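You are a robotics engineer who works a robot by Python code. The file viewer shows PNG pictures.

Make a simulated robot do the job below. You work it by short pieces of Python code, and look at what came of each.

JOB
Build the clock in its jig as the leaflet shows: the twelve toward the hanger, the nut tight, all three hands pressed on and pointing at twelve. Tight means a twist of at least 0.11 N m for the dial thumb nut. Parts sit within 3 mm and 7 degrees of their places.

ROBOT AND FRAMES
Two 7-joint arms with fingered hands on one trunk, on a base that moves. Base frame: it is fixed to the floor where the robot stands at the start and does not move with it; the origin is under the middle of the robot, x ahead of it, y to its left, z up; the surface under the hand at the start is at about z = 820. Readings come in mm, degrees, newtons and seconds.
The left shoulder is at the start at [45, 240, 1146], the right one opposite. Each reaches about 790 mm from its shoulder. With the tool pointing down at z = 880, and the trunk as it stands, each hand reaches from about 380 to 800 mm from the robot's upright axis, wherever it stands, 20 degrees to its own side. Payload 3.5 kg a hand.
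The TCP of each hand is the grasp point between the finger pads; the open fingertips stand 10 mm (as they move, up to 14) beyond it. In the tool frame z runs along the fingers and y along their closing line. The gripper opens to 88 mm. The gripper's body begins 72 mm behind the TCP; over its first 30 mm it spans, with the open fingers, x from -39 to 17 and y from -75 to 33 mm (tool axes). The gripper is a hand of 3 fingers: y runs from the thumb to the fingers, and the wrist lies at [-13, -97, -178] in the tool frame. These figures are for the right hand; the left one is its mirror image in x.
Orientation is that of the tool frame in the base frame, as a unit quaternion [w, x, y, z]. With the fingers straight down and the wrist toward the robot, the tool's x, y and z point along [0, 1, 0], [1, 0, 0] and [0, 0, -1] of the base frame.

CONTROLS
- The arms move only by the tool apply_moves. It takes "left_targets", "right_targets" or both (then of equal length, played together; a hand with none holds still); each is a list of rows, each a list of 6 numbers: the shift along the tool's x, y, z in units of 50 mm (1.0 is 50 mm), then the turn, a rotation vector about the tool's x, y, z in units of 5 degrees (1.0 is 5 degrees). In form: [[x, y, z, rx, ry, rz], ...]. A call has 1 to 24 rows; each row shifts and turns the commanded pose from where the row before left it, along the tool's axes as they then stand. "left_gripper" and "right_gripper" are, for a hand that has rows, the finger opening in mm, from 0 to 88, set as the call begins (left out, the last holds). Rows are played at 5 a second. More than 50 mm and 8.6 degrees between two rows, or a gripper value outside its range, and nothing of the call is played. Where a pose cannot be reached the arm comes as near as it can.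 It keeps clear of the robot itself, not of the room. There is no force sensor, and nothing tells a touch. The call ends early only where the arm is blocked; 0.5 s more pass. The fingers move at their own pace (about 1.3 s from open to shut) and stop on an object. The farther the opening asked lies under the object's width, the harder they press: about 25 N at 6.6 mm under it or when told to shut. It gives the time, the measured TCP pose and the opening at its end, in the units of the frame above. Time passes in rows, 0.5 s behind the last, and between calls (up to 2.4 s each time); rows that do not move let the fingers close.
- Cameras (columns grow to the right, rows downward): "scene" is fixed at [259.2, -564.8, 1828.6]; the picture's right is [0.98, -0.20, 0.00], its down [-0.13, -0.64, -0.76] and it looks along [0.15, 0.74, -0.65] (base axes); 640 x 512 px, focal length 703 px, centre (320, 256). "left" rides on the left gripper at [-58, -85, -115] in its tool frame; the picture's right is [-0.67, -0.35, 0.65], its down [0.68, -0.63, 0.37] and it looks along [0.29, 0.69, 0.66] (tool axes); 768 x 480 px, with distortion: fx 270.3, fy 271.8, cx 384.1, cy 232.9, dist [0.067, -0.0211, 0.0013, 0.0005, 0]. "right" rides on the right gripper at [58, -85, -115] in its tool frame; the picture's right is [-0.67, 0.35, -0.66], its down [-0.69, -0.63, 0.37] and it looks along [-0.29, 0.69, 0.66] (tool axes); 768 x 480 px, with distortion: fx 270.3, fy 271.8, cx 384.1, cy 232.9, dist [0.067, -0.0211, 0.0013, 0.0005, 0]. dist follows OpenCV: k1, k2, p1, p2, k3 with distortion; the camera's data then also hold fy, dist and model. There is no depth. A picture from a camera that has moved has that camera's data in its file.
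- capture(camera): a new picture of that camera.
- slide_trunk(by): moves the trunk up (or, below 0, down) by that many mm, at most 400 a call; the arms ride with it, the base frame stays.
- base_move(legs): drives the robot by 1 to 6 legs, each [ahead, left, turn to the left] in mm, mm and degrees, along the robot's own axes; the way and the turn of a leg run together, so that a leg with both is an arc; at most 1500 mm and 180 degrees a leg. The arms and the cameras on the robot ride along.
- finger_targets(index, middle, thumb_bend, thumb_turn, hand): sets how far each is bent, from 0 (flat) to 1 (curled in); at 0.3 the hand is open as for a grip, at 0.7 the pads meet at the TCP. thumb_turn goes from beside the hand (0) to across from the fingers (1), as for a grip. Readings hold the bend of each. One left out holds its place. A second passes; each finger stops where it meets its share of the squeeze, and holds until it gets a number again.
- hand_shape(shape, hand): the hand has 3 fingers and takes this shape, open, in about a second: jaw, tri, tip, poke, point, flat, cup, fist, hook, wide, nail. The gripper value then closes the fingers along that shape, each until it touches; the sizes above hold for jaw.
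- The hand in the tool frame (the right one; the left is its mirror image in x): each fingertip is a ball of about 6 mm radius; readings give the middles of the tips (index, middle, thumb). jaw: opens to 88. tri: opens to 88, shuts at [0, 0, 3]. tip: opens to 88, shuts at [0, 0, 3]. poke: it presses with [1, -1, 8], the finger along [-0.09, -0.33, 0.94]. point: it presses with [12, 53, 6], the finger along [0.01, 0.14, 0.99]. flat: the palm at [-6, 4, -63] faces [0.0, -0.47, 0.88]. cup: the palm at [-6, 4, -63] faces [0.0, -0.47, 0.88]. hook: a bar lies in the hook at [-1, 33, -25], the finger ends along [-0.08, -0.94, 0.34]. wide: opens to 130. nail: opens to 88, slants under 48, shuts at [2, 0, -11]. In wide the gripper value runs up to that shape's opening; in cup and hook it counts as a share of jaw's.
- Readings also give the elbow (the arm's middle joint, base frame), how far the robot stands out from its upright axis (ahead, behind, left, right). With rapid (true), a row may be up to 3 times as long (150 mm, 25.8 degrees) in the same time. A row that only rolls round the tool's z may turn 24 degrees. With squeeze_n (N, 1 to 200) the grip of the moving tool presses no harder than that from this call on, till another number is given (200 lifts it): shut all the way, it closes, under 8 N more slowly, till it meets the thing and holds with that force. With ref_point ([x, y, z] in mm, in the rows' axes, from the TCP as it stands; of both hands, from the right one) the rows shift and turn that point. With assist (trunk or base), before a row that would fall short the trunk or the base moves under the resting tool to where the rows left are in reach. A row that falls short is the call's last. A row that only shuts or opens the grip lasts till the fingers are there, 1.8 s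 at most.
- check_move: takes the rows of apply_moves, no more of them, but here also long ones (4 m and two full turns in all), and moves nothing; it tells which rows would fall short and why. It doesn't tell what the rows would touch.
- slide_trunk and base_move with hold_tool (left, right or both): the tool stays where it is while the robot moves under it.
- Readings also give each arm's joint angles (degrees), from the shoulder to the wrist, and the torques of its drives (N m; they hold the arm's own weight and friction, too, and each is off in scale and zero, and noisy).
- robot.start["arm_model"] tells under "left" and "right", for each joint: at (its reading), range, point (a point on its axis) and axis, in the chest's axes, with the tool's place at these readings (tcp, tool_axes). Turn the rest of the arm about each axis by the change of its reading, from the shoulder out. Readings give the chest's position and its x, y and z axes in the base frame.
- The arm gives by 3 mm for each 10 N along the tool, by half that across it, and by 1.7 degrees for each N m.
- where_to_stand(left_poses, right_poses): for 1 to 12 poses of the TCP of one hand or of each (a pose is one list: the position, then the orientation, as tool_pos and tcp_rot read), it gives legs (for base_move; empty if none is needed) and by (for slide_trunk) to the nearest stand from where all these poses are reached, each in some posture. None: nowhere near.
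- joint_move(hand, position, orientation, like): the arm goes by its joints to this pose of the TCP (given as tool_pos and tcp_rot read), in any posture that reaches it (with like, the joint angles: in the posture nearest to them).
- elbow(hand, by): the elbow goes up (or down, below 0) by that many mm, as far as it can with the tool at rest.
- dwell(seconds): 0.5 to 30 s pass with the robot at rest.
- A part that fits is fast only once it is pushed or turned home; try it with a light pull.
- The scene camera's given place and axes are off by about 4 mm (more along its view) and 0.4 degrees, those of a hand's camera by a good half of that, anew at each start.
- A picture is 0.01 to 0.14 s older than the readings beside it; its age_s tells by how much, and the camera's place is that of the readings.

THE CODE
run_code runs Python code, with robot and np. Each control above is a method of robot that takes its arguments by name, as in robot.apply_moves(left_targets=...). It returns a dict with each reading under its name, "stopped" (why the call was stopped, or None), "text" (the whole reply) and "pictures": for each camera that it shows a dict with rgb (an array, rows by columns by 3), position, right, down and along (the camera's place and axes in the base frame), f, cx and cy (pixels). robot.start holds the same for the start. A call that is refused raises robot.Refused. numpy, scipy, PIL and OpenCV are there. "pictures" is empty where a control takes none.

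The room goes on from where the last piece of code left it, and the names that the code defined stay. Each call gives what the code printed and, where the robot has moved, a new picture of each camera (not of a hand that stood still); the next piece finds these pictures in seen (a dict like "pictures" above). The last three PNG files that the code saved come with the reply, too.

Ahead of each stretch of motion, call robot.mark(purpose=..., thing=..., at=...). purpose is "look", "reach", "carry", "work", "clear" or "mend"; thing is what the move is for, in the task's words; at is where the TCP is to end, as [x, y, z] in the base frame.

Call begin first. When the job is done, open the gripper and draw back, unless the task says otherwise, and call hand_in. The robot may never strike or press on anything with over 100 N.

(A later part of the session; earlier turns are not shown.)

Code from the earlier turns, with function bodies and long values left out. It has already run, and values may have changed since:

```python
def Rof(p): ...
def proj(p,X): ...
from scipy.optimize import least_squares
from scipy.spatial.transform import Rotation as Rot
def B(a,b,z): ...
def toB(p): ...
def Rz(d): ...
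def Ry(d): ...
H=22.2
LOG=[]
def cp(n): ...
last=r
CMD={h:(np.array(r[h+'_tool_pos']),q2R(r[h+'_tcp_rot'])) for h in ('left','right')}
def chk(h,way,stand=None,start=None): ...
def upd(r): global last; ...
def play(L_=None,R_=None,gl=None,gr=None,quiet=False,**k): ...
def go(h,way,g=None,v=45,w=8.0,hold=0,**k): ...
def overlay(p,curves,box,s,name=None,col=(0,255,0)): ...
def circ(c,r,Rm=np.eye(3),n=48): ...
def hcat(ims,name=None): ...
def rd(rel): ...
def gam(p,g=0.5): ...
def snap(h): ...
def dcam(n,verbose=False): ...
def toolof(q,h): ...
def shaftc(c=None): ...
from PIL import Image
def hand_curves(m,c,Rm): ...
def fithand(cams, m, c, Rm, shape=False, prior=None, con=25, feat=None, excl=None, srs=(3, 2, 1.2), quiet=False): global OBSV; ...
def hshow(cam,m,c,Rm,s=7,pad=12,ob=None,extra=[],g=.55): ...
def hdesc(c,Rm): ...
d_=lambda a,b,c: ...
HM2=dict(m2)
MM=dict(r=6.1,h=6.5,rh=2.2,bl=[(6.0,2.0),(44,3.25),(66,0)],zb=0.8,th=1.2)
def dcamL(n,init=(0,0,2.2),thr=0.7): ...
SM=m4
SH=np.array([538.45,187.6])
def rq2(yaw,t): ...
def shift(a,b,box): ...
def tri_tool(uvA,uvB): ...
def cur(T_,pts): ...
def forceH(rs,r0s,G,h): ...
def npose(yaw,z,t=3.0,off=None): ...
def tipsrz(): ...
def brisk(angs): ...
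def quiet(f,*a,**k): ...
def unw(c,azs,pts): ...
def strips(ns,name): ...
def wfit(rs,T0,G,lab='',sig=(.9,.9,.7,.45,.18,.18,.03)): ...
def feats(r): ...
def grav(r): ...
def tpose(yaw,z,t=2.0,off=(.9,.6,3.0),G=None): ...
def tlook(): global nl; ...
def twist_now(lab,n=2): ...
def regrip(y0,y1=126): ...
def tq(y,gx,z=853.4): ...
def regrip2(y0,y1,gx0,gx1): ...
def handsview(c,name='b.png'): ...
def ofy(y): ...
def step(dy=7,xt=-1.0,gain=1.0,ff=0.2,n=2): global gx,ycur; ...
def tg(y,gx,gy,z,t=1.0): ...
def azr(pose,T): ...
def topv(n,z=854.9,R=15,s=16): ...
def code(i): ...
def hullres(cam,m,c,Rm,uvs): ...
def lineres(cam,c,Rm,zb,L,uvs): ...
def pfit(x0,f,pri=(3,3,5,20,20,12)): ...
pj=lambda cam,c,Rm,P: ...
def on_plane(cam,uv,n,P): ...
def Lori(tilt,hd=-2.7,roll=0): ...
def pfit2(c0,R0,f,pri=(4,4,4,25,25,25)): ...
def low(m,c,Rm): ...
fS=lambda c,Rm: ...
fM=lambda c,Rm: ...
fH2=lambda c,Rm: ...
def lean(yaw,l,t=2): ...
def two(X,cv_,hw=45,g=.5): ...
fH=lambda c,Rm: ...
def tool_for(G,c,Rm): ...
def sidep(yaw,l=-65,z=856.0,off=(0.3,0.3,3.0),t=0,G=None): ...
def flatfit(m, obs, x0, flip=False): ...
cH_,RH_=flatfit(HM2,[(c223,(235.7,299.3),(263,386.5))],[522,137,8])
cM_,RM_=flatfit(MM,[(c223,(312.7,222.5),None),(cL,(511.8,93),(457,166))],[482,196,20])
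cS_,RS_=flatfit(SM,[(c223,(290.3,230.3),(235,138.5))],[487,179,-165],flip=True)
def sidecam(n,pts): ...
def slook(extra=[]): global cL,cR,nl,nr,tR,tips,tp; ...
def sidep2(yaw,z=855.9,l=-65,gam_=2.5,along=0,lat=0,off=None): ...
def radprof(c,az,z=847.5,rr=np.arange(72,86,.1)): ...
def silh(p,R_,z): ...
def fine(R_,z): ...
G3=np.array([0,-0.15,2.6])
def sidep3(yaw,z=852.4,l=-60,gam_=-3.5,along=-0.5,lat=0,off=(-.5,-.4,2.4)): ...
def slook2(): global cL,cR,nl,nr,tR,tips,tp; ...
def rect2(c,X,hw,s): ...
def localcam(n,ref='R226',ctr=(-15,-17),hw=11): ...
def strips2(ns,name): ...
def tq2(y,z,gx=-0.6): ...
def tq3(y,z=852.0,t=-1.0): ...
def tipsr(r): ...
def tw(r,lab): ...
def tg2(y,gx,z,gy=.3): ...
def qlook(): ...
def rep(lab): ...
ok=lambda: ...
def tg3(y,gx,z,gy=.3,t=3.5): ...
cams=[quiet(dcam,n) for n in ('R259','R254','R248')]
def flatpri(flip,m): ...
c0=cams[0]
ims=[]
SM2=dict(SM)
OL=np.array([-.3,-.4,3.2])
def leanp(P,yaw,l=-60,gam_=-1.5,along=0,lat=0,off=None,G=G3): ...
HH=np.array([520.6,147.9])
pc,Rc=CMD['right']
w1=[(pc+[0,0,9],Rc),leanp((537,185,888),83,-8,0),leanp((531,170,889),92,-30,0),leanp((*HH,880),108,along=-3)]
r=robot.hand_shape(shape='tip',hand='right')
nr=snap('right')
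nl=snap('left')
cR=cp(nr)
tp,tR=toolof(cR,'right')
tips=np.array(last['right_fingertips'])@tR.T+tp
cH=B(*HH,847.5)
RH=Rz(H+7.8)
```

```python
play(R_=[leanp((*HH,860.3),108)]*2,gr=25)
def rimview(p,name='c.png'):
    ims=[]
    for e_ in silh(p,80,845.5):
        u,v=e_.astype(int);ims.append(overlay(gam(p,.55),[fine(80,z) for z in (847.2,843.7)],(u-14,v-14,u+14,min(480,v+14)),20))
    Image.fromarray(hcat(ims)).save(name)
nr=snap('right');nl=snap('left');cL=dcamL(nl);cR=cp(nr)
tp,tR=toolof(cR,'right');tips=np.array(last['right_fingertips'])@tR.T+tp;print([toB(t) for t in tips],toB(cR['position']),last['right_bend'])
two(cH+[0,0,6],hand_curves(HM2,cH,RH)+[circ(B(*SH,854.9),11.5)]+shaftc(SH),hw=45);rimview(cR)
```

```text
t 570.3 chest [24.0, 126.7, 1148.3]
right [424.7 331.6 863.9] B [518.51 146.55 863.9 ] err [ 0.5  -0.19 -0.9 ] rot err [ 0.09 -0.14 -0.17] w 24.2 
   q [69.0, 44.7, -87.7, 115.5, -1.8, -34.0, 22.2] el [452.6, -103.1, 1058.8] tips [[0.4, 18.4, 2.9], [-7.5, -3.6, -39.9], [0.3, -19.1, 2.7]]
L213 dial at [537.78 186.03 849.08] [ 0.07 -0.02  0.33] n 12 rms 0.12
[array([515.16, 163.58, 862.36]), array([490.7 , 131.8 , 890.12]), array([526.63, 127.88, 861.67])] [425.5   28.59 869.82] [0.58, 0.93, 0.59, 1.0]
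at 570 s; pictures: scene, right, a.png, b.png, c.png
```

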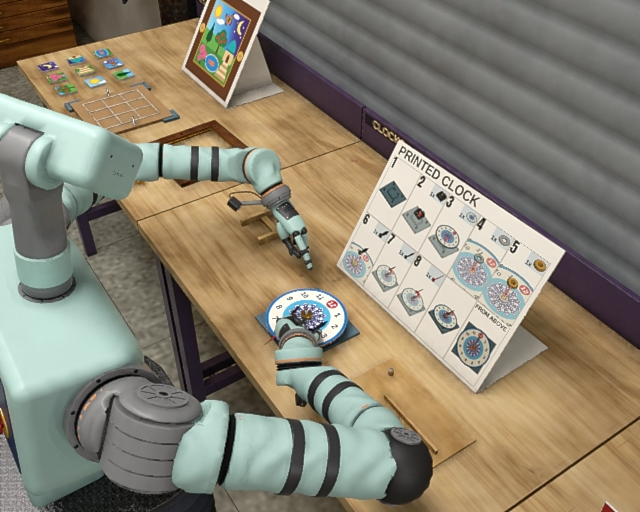

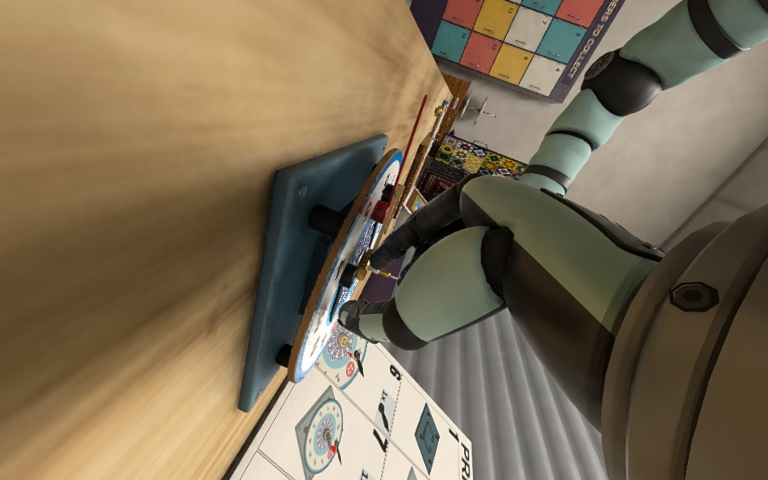

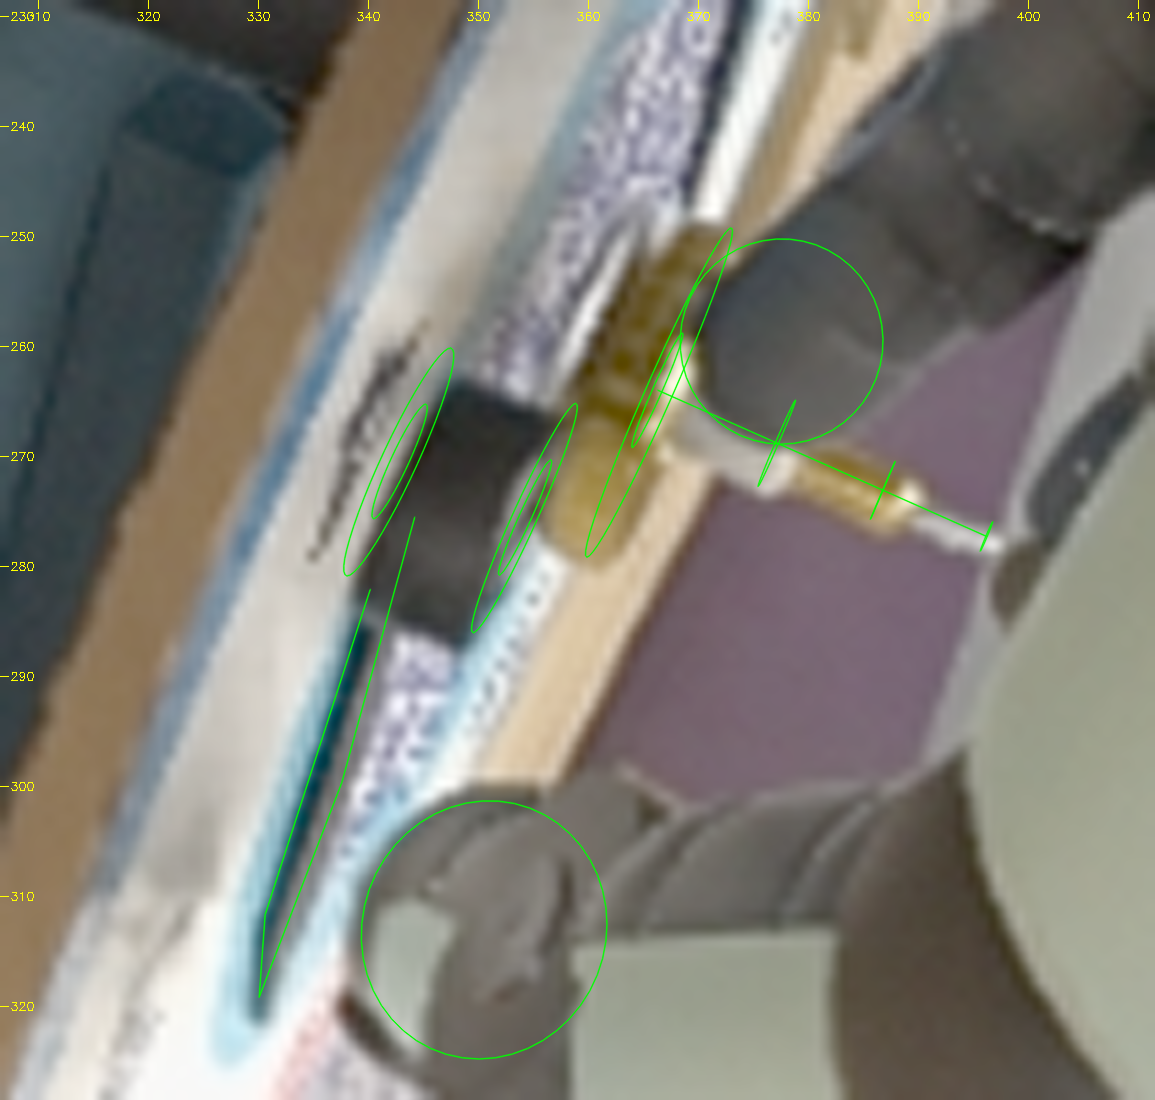

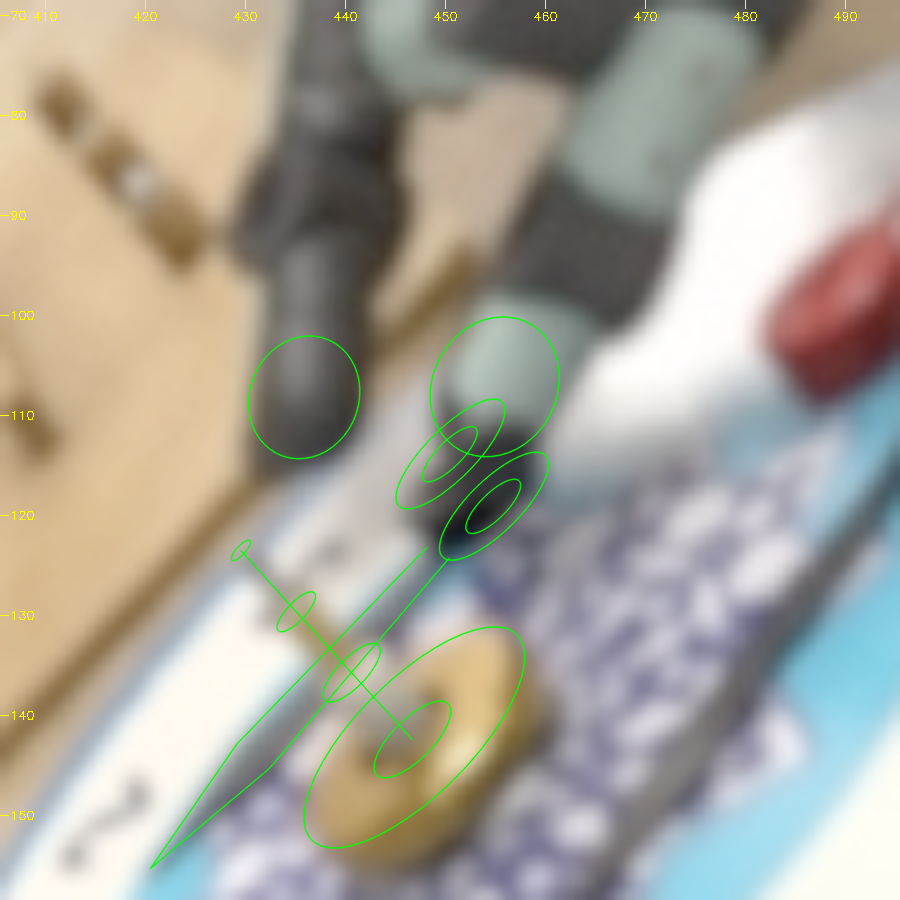

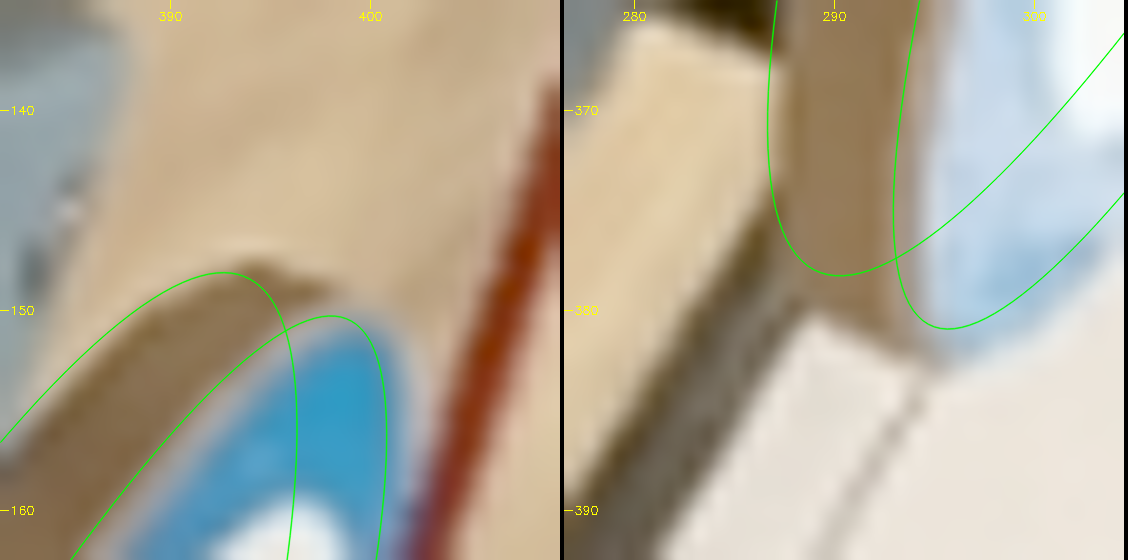

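```python
def lowcam(p,rim=None,pts=(),hub=None,pr=(3,3,3,.25,.25,.25),x0=None):
    # rim: [top-edge end 1, top-edge end 2, bottom-edge end 1, bottom-edge end 2]; pts: (3D point, pixel)
    def mk(x):
        q=dict(p);q['position']=p['position']+d_(*x[:3]);q['right'],q['down'],q['along']=Rof(p)@Rot.from_rotvec(np.radians(x[3:6])).as_matrix().T;return q
    def res(x):
        q=mk(x);o=[x[:6]/np.array(pr)]
        if rim is not None:
            up=proj(q,B(*SH,870))[0]-proj(q,B(*SH,850))[0];up/=np.linalg.norm(up);t=np.array([up[1],-up[0]])
            for z,k in ((847.2,0),(843.7,2)):
                uv=proj(q,fine(80,z));s_=uv@t;o.append([(s_.max()-np.array(rim[k])@t)/.5,(s_.min()-np.array(rim[k+1])@t)/.5,(uv[s_.argmax()]-rim[k])@up/1.,(uv[s_.argmin()]-rim[k+1])@up/1.])
        for X,uv in pts:o.append((proj(q,X)[0]-uv)/.4)
        return np.concatenate(o)
    s=least_squares(res,np.zeros(6) if x0 is None else x0,jac='3-point');print('cam corr',s.x.round(2),'res',s.fun[6:].round(1));q=mk(s.x);q['x']=s.x;return q
cR=lowcam(cp(nr),[(399.5,149.3),(294.5,383.3),(395,147.5),(288.5,380.3)],[(B(*SH,878),(396.5,278.2)),(B(*SH,863.2),(377,269.8))])
tp,tR=toolof(cR,'right');tips=np.array(last['right_fingertips'])@tR.T+tp;print([toB(t) for t in tips],'G3',toB(tp+tR@G3),'cmd-true',toB(CMD['right'][0]+CMD['right'][1]@G3-tp-tR@G3))
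two(cH+[0,0,6],hand_curves(HM2,cH,RH)+[circ(B(*SH,854.9),11.5)]+shaftc(SH),hw=45)
ims=[]
for n in ('R259','R258','R254'):
    c=quiet(dcam,n);uv=proj(c,cH+[0,0,4])[0].astype(int);ims.append(overlay(gam(c,.5),hand_curves(HM2,cH,RH),(uv[0]-24,uv[1]-24,uv[0]+24,uv[1]+24),11))
Image.fromarray(hcat(ims)).save('c.png')
```

```text
cam corr [ 0.89  1.84 -0.69  0.06 -0.08 -0.  ] res [-0.7 -0.2  0.2 -0.7 -0.6 -0.5 -0.5 -0.4  0.4 -0.5  1.  -1. ]
[array([516.07, 165.42, 861.89]), array([491.56, 133.63, 889.59]), array([527.54, 129.72, 861.2 ])] G3 [521.75 147.75 861.96] cmd-true [-1.45 -0.25  1.54]
at 570 s; pictures: a.png, b.png, c.png
```

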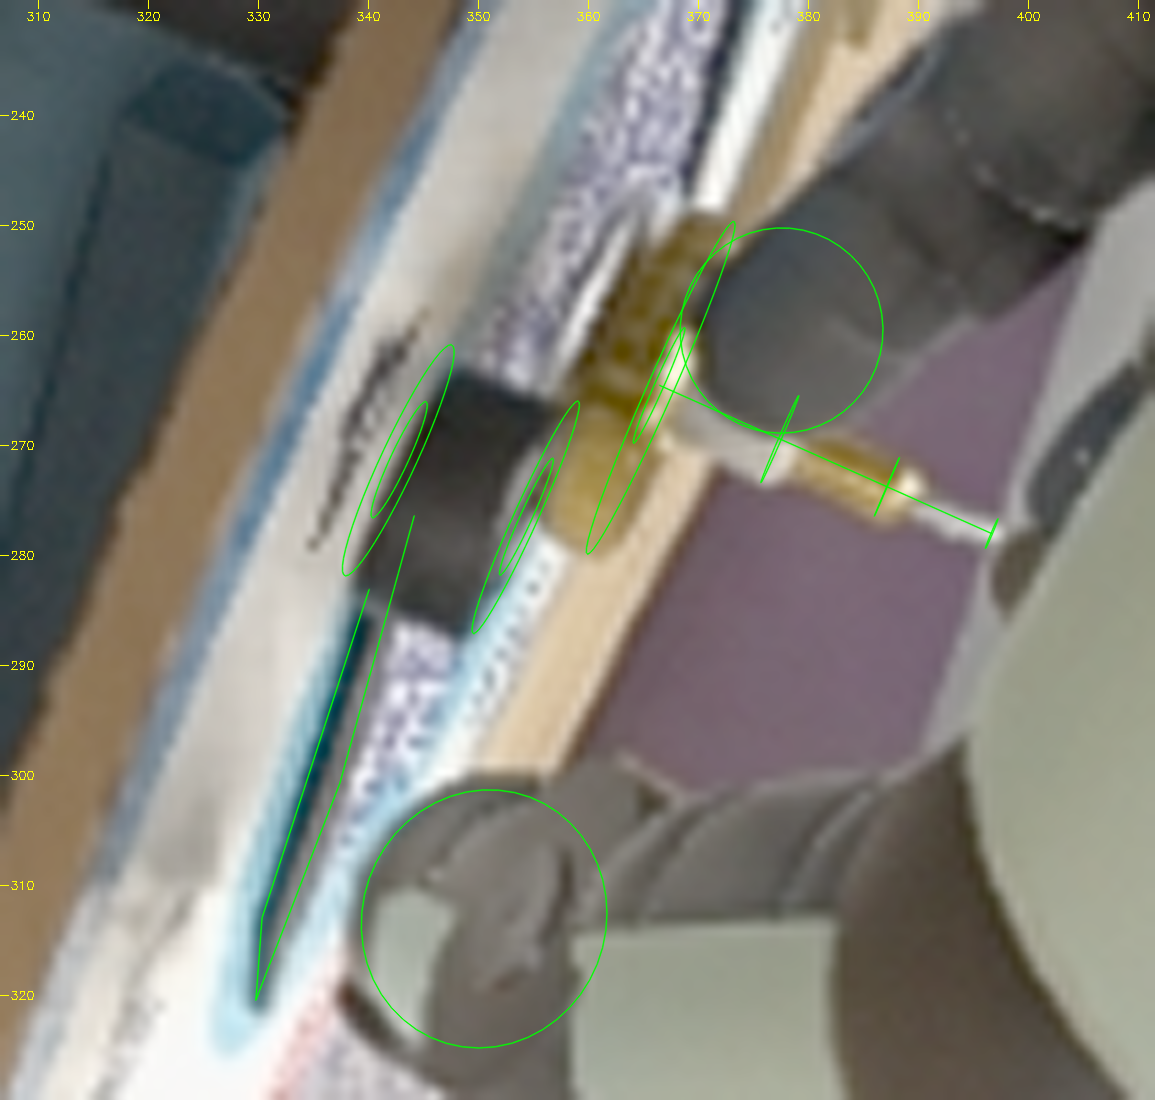

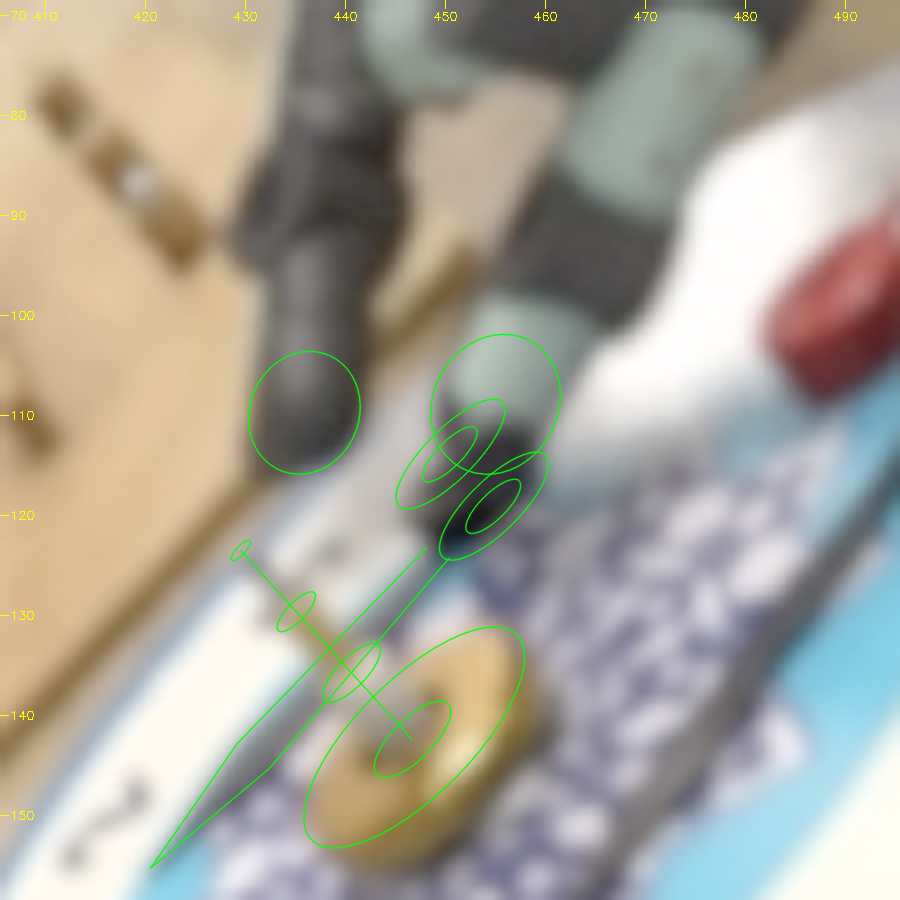

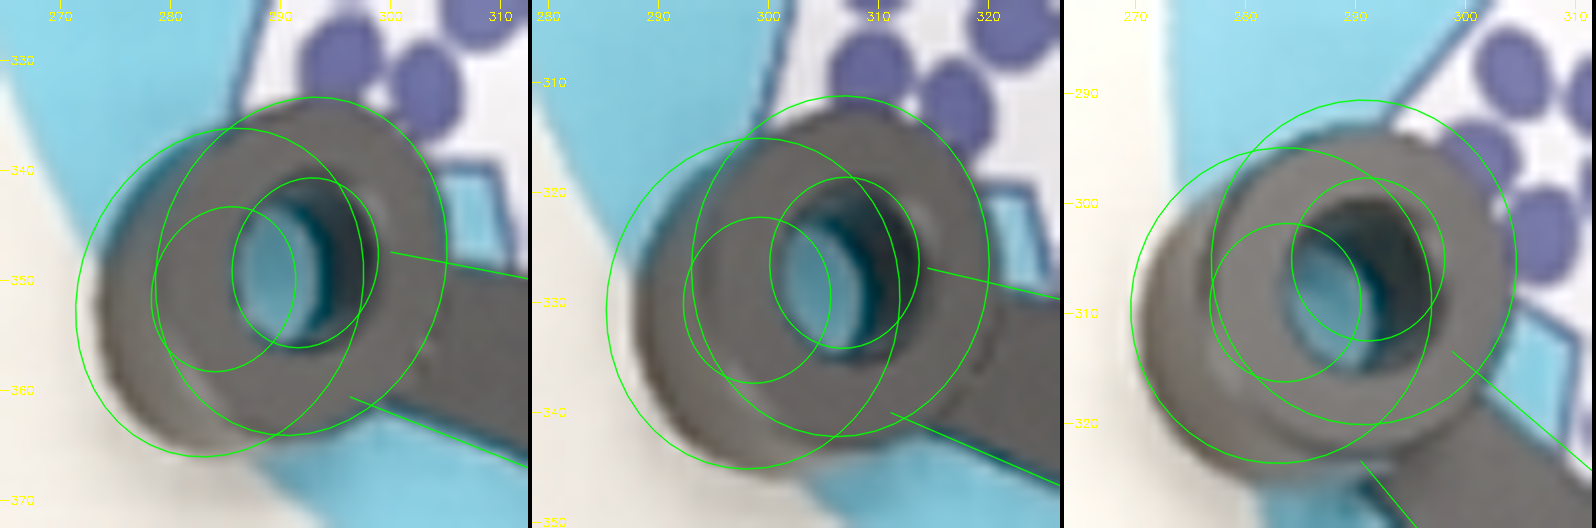

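```python
for i in (315,316,317,318):print(LOG[i]['right_fingertips'])
HM3=dict(HM2);HM3['h']=6.0;HM3['r']=6.0
HH=np.array([521.3,147.9]);cH=B(*HH,847.5)
OL=np.array([-1.45,-.25,1.54]);GH0=np.array([522.1,148.15])
play(R_=[leanp((*GH0,z),108) for z in (859,856,854,853.3)])
def lookS(x0=None,pin=None):
    global nr,nl,cL,cR,tp,tR,tips
    nr=snap('right');nl=snap('left');cL=quiet(dcamL,nl);p=cp(nr);q=dict(p);x=XC if x0 is None else x0
    q['position']=p['position']+d_(*x[:3]);q['right'],q['down'],q['along']=Rof(p)@Rot.from_rotvec(np.radians(x[3:6])).as_matrix().T;cR=q
    upt()
def upt():
    global tp,tR,tips
    tp,tR=toolof(cR,'right');tips=np.array(last['right_fingertips'])@tR.T+tp
    print(nr,nl,'idx',toB(tips[0]),'thumb',toB(tips[2]),'G3',toB(tp+tR@G3),'cmd-true',toB(CMD['right'][0]+CMD['right'][1]@G3-tp-tR@G3),last['right_fingertips'],last['right_gripper_width'])
XC=cR['x'].copy();lookS()
two(cH+[0,0,6],hand_curves(HM3,cH,RH)+[circ(B(*SH,854.9),11.5)]+shaftc(SH),hw=45);rimview(cR)
```

```text
[[0.2, 17.0, 3.6], [-7.6, -3.1, -39.7], [0.1, -18.8, 2.7]]
[[1.5, 10.5, 4.2], [-6.7, -2.9, -46.1], [-0.2, -10.2, 3.6]]
[[1.5, 10.5, 4.2], [-6.7, -2.9, -46.1], [0.2, -9.9, 3.7]]
[[1.5, 10.5, 4.2], [-6.7, -2.9, -46.1], [0.2, -9.9, 3.7]]
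t 571.3 chest [23.6, 126.5, 1148.3]
right [426.  331.4 854.7] B [519.64 145.87 854.7 ] err [ 1.62 -0.89 -1.44] rot err [ 0.09 -0.14 -0.17] w 24.5 
   q [67.6, 44.1, -87.5, 114.3, -3.4, -33.3, 21.9] el [448.5, -104.3, 1049.8] tips [[0.4, 18.4, 2.9], [-7.5, -3.6, -39.9], [-1.2, -18.3, 2.7]]
R262 L214 idx [515.99 166.19 854.39] thumb [527.91 131.44 854.97] G3 [521.65 148.51 854.43] cmd-true [-1.   -0.61  0.41] [[0.4, 18.4, 2.9], [-7.5, -3.6, -39.9], [-1.2, -18.3, 2.7]] 24.5
at 571 s; pictures: scene, right, a.png, b.png, c.png
```

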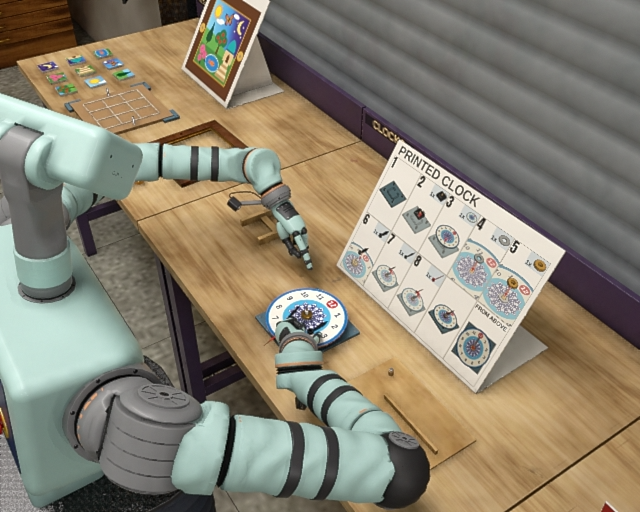

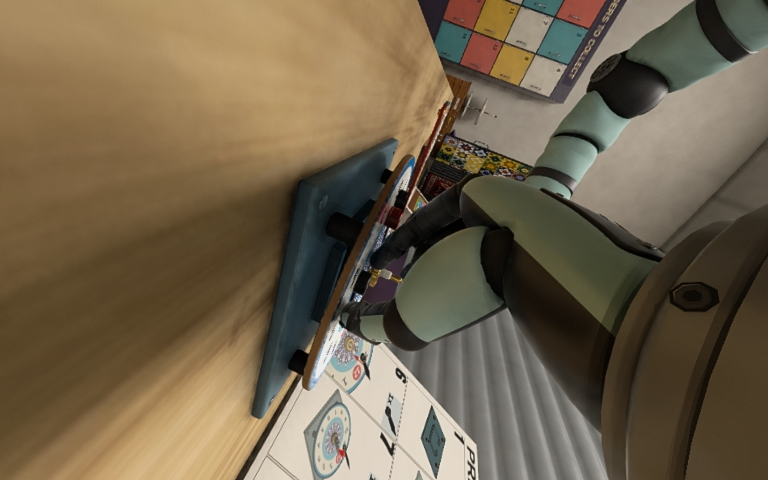

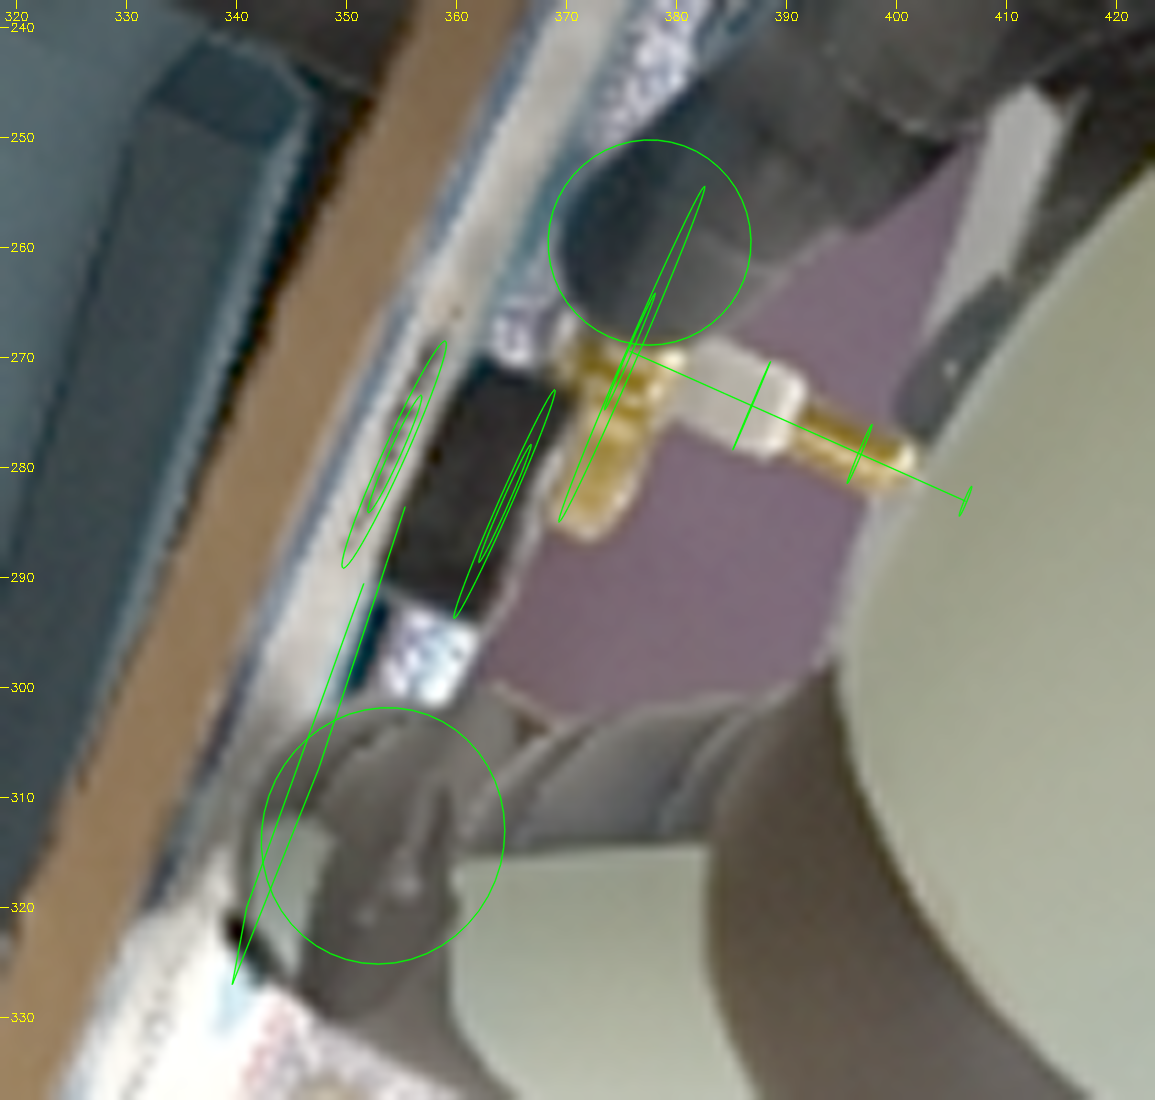

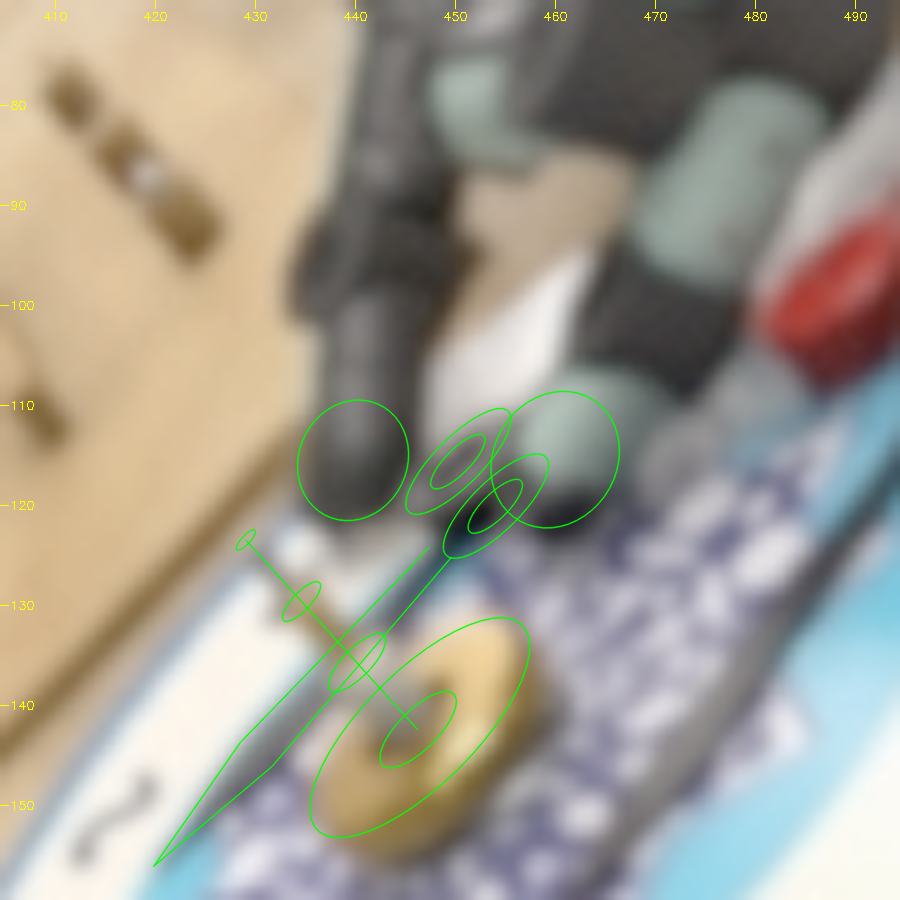

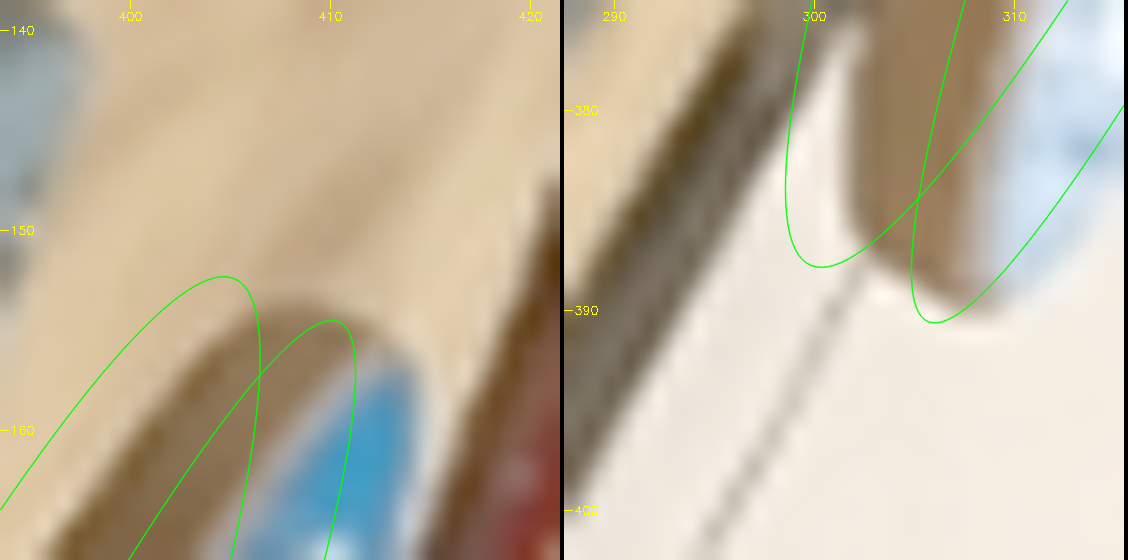

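```python
cR=lowcam(cp(nr),[(412.5,155),(308.5,390.2),(408,153.3),(302.3,387)],[(B(*SH,870.7),(399.8,279.9)),(B(*SH,863.2),(389.8,275.6))]);upt()
two(cH+[0,0,6],hand_curves(HM3,cH,RH)+[circ(B(*SH,854.9),11.5)]+shaftc(SH),hw=45)
print('hub in tool',tR.T@(cH+[0,0,5]-tp))
```

```text
cam corr [ 0.88  1.14 -1.52 -0.33 -0.15  0.01] res [-0.5 -0.3  1.3  0.8 -0.2 -0.6  0.5  1.2 -0.8 -1.  -0.3 -1.2]
R262 L214 idx [515.94 165.46 852.52] thumb [527.86 130.72 853.32] G3 [521.6  147.79 852.67] cmd-true [-0.95  0.11  2.17] [[0.4, 18.4, 2.9], [-7.5, -3.6, -39.9], [-1.2, -18.3, 2.7]] 24.5
hub in tool [0.28 0.05 2.47]
at 571 s; pictures: a.png, b.png
```

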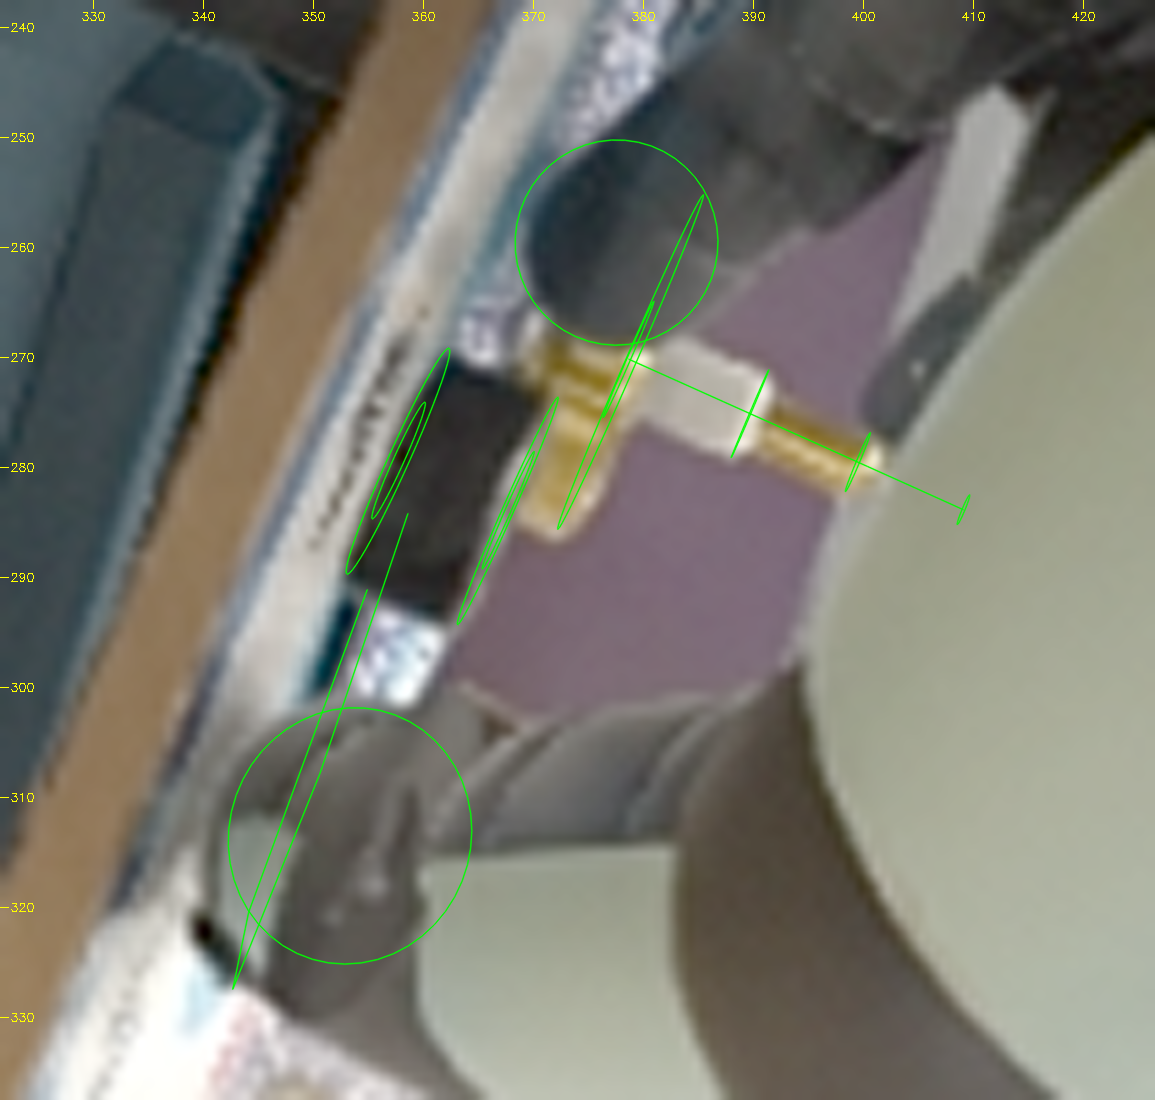

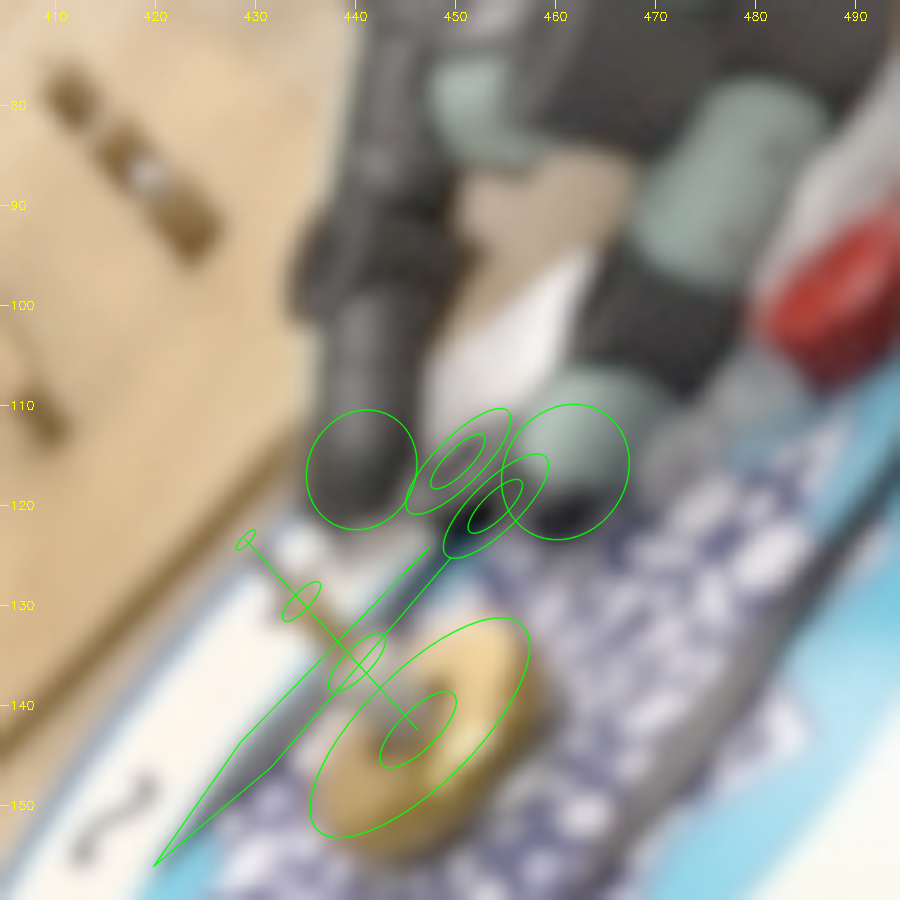

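```python
XC=cR['x'].copy()
play(R_=[leanp((*GH0,z),108,along=al) for z,al in ((853.3,-.3),(853.1,-.5),(852.8,-.5),(852.5,-.5),(852.3,-.5),(852.3,-.5),(852.3,-.5))],gr=0,squeeze_n=4)
lookS()
two(cH+[0,0,6],hand_curves(HM3,cH,RH),hw=40)
```

```text
t 573.0 chest [23.6, 126.4, 1148.3]
right [424.1 331.2 855.1] B [517.8  146.41 855.1 ] err [ 0.1  -0.77 -0.04] rot err [ 0.22 -0.2  -0.14] w 4.7 
   q [67.3, 43.9, -87.4, 114.3, -3.6, -33.3, 21.9] el [447.4, -104.1, 1046.6] tips [[0.0, 9.3, 3.2], [-6.8, -3.6, -44.2], [-0.8, -10.9, 3.2]]
R263 L215 idx [518.37 158.5  850.98] thumb [525.   139.4  851.25] G3 [520.8  149.35 851.08] cmd-true [-0.62 -1.6   2.76] [[0.0, 9.3, 3.2], [-6.8, -3.6, -44.2], [-0.8, -10.9, 3.2]] 4.7
at 573 s; pictures: scene, right, a.png, b.png
```

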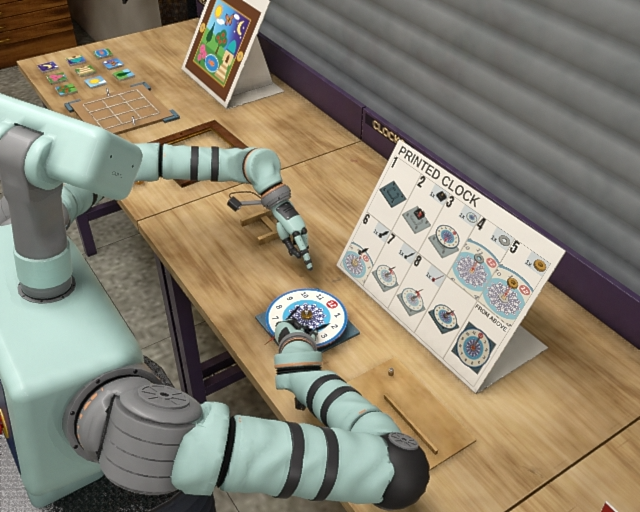

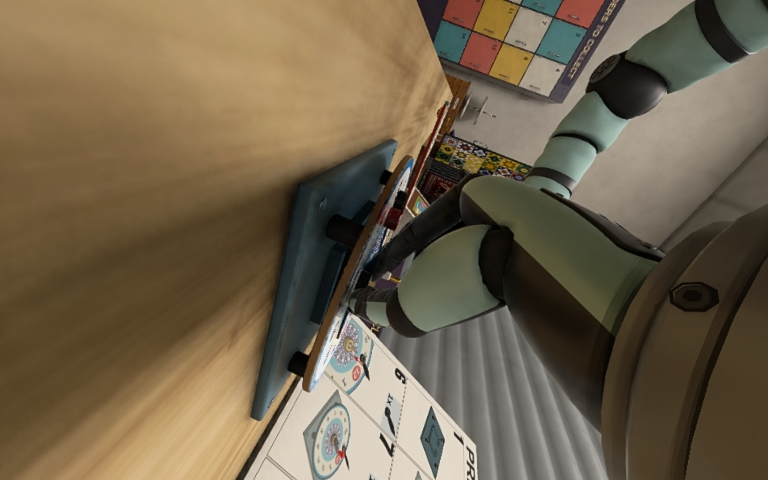

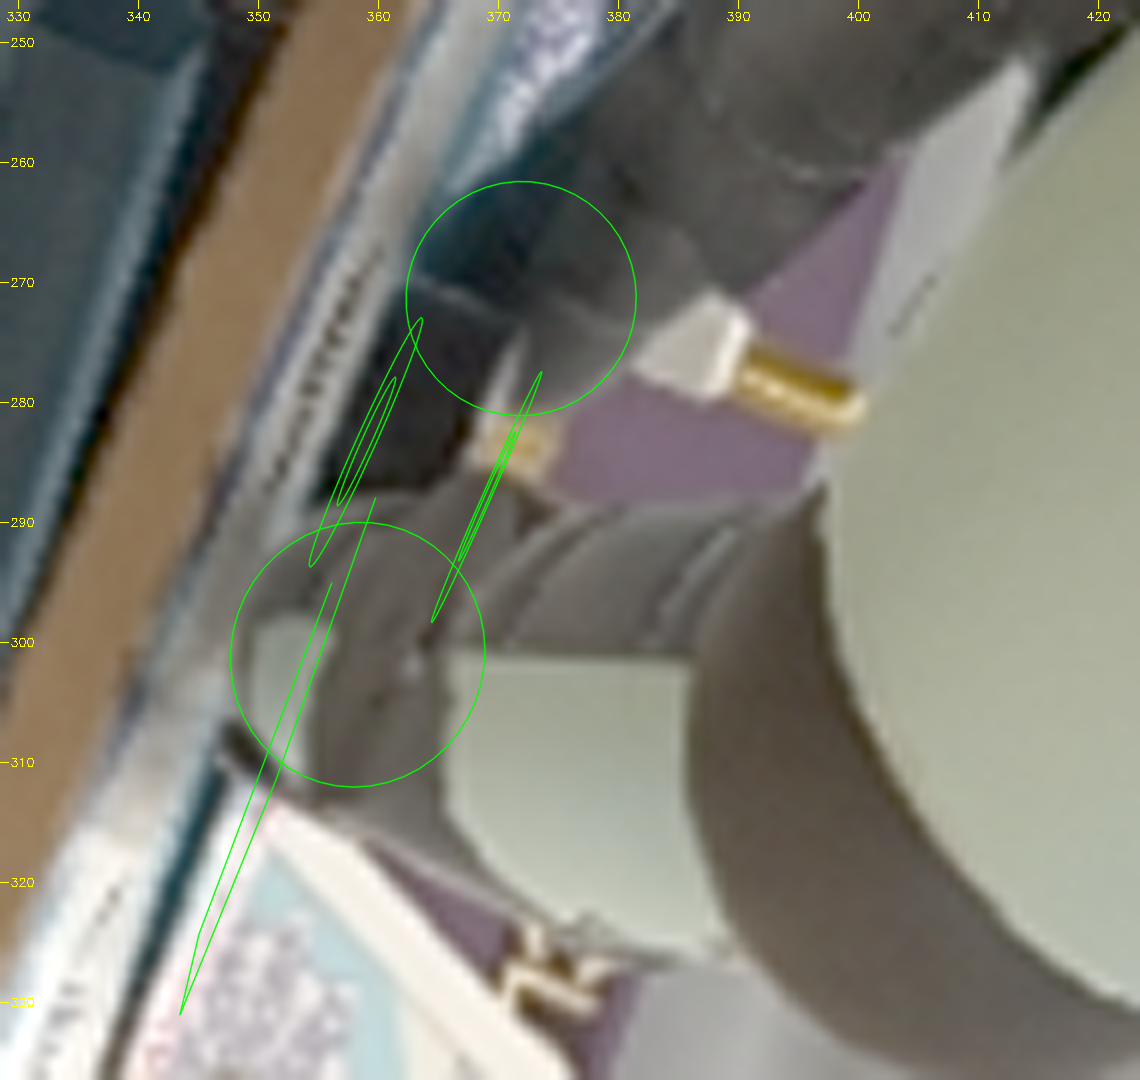

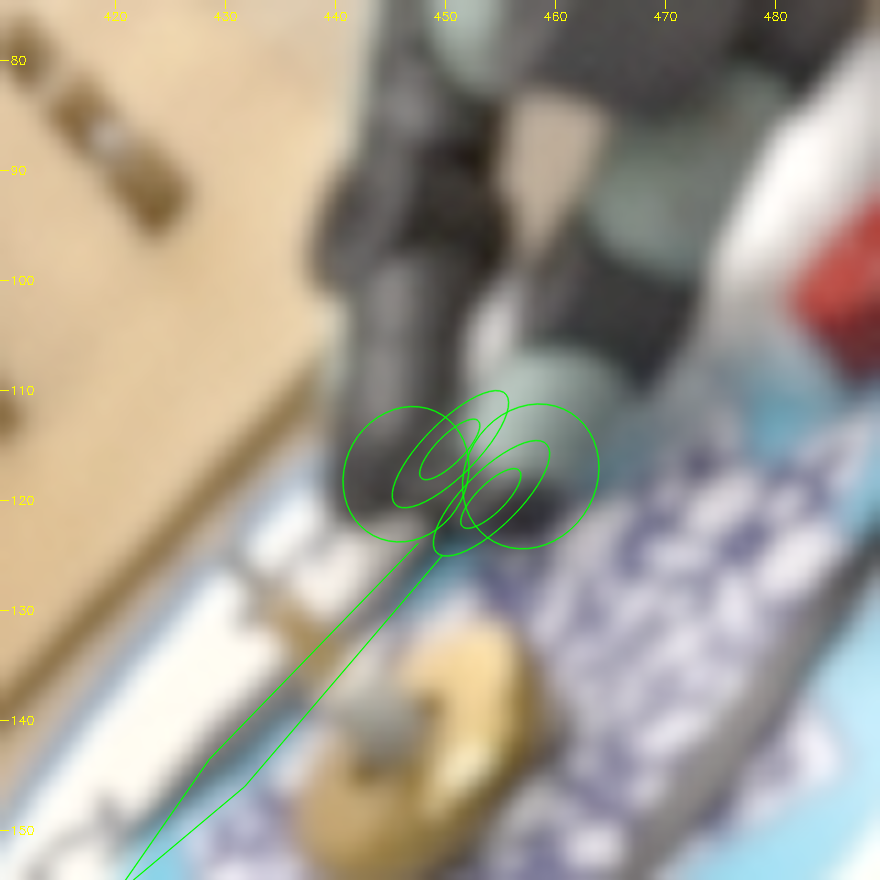

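```python
robot.mark(purpose='carry',thing='hour hand',at=list(leanp((*SH,886),108)[0]))
XH=np.array([522.0,148.0]);ps=[]
for s,z in ((0,855),(0,861),(.03,869),(.12,878),(.3,884.5),(.55,886.5),(.8,887),(.95,887),(1,887)):
    ps.append(leanp((*(XH+(SH-XH)*s),z),108,along=-.5))
play(R_=ps)
XC=np.array([.9,1.4,-1.1,-.1,-.1,0]);lookS()
ci=tp+tR@[0,-.8,3.2]-[0,0,5];Ri=Rz(H+0)
two(ci+[0,0,2],hand_curves(HM3,ci,Ri)+shaftc(SH),hw=55);rimview(cR)
```

```text
t 575.1 chest [24.0, 127.1, 1148.3]
right [425.2 373.1 887.9] B [534.65 184.78 887.9 ] err [ 0.97 -1.57 -1.94] rot err [-0.02 -0.01 -0.09] w 5.6 
   q [75.3, 39.0, -87.6, 111.4, 5.9, -36.1, 21.5] el [457.2, -61.7, 1073.7] tips [[1.3, 9.1, 4.0], [-6.8, -2.5, -44.8], [-1.1, -11.4, 2.3]]
R264 L216 idx [535.39 196.53 883.86] thumb [541.48 176.89 886.31] G3 [537.73 187.52 885.47] cmd-true [-1.2  -0.32  3.07] [[1.3, 9.1, 4.0], [-6.8, -2.5, -44.8], [-1.1, -11.4, 2.3]] 5.6
at 575 s; pictures: scene, right, a.png, b.png, c.png
```

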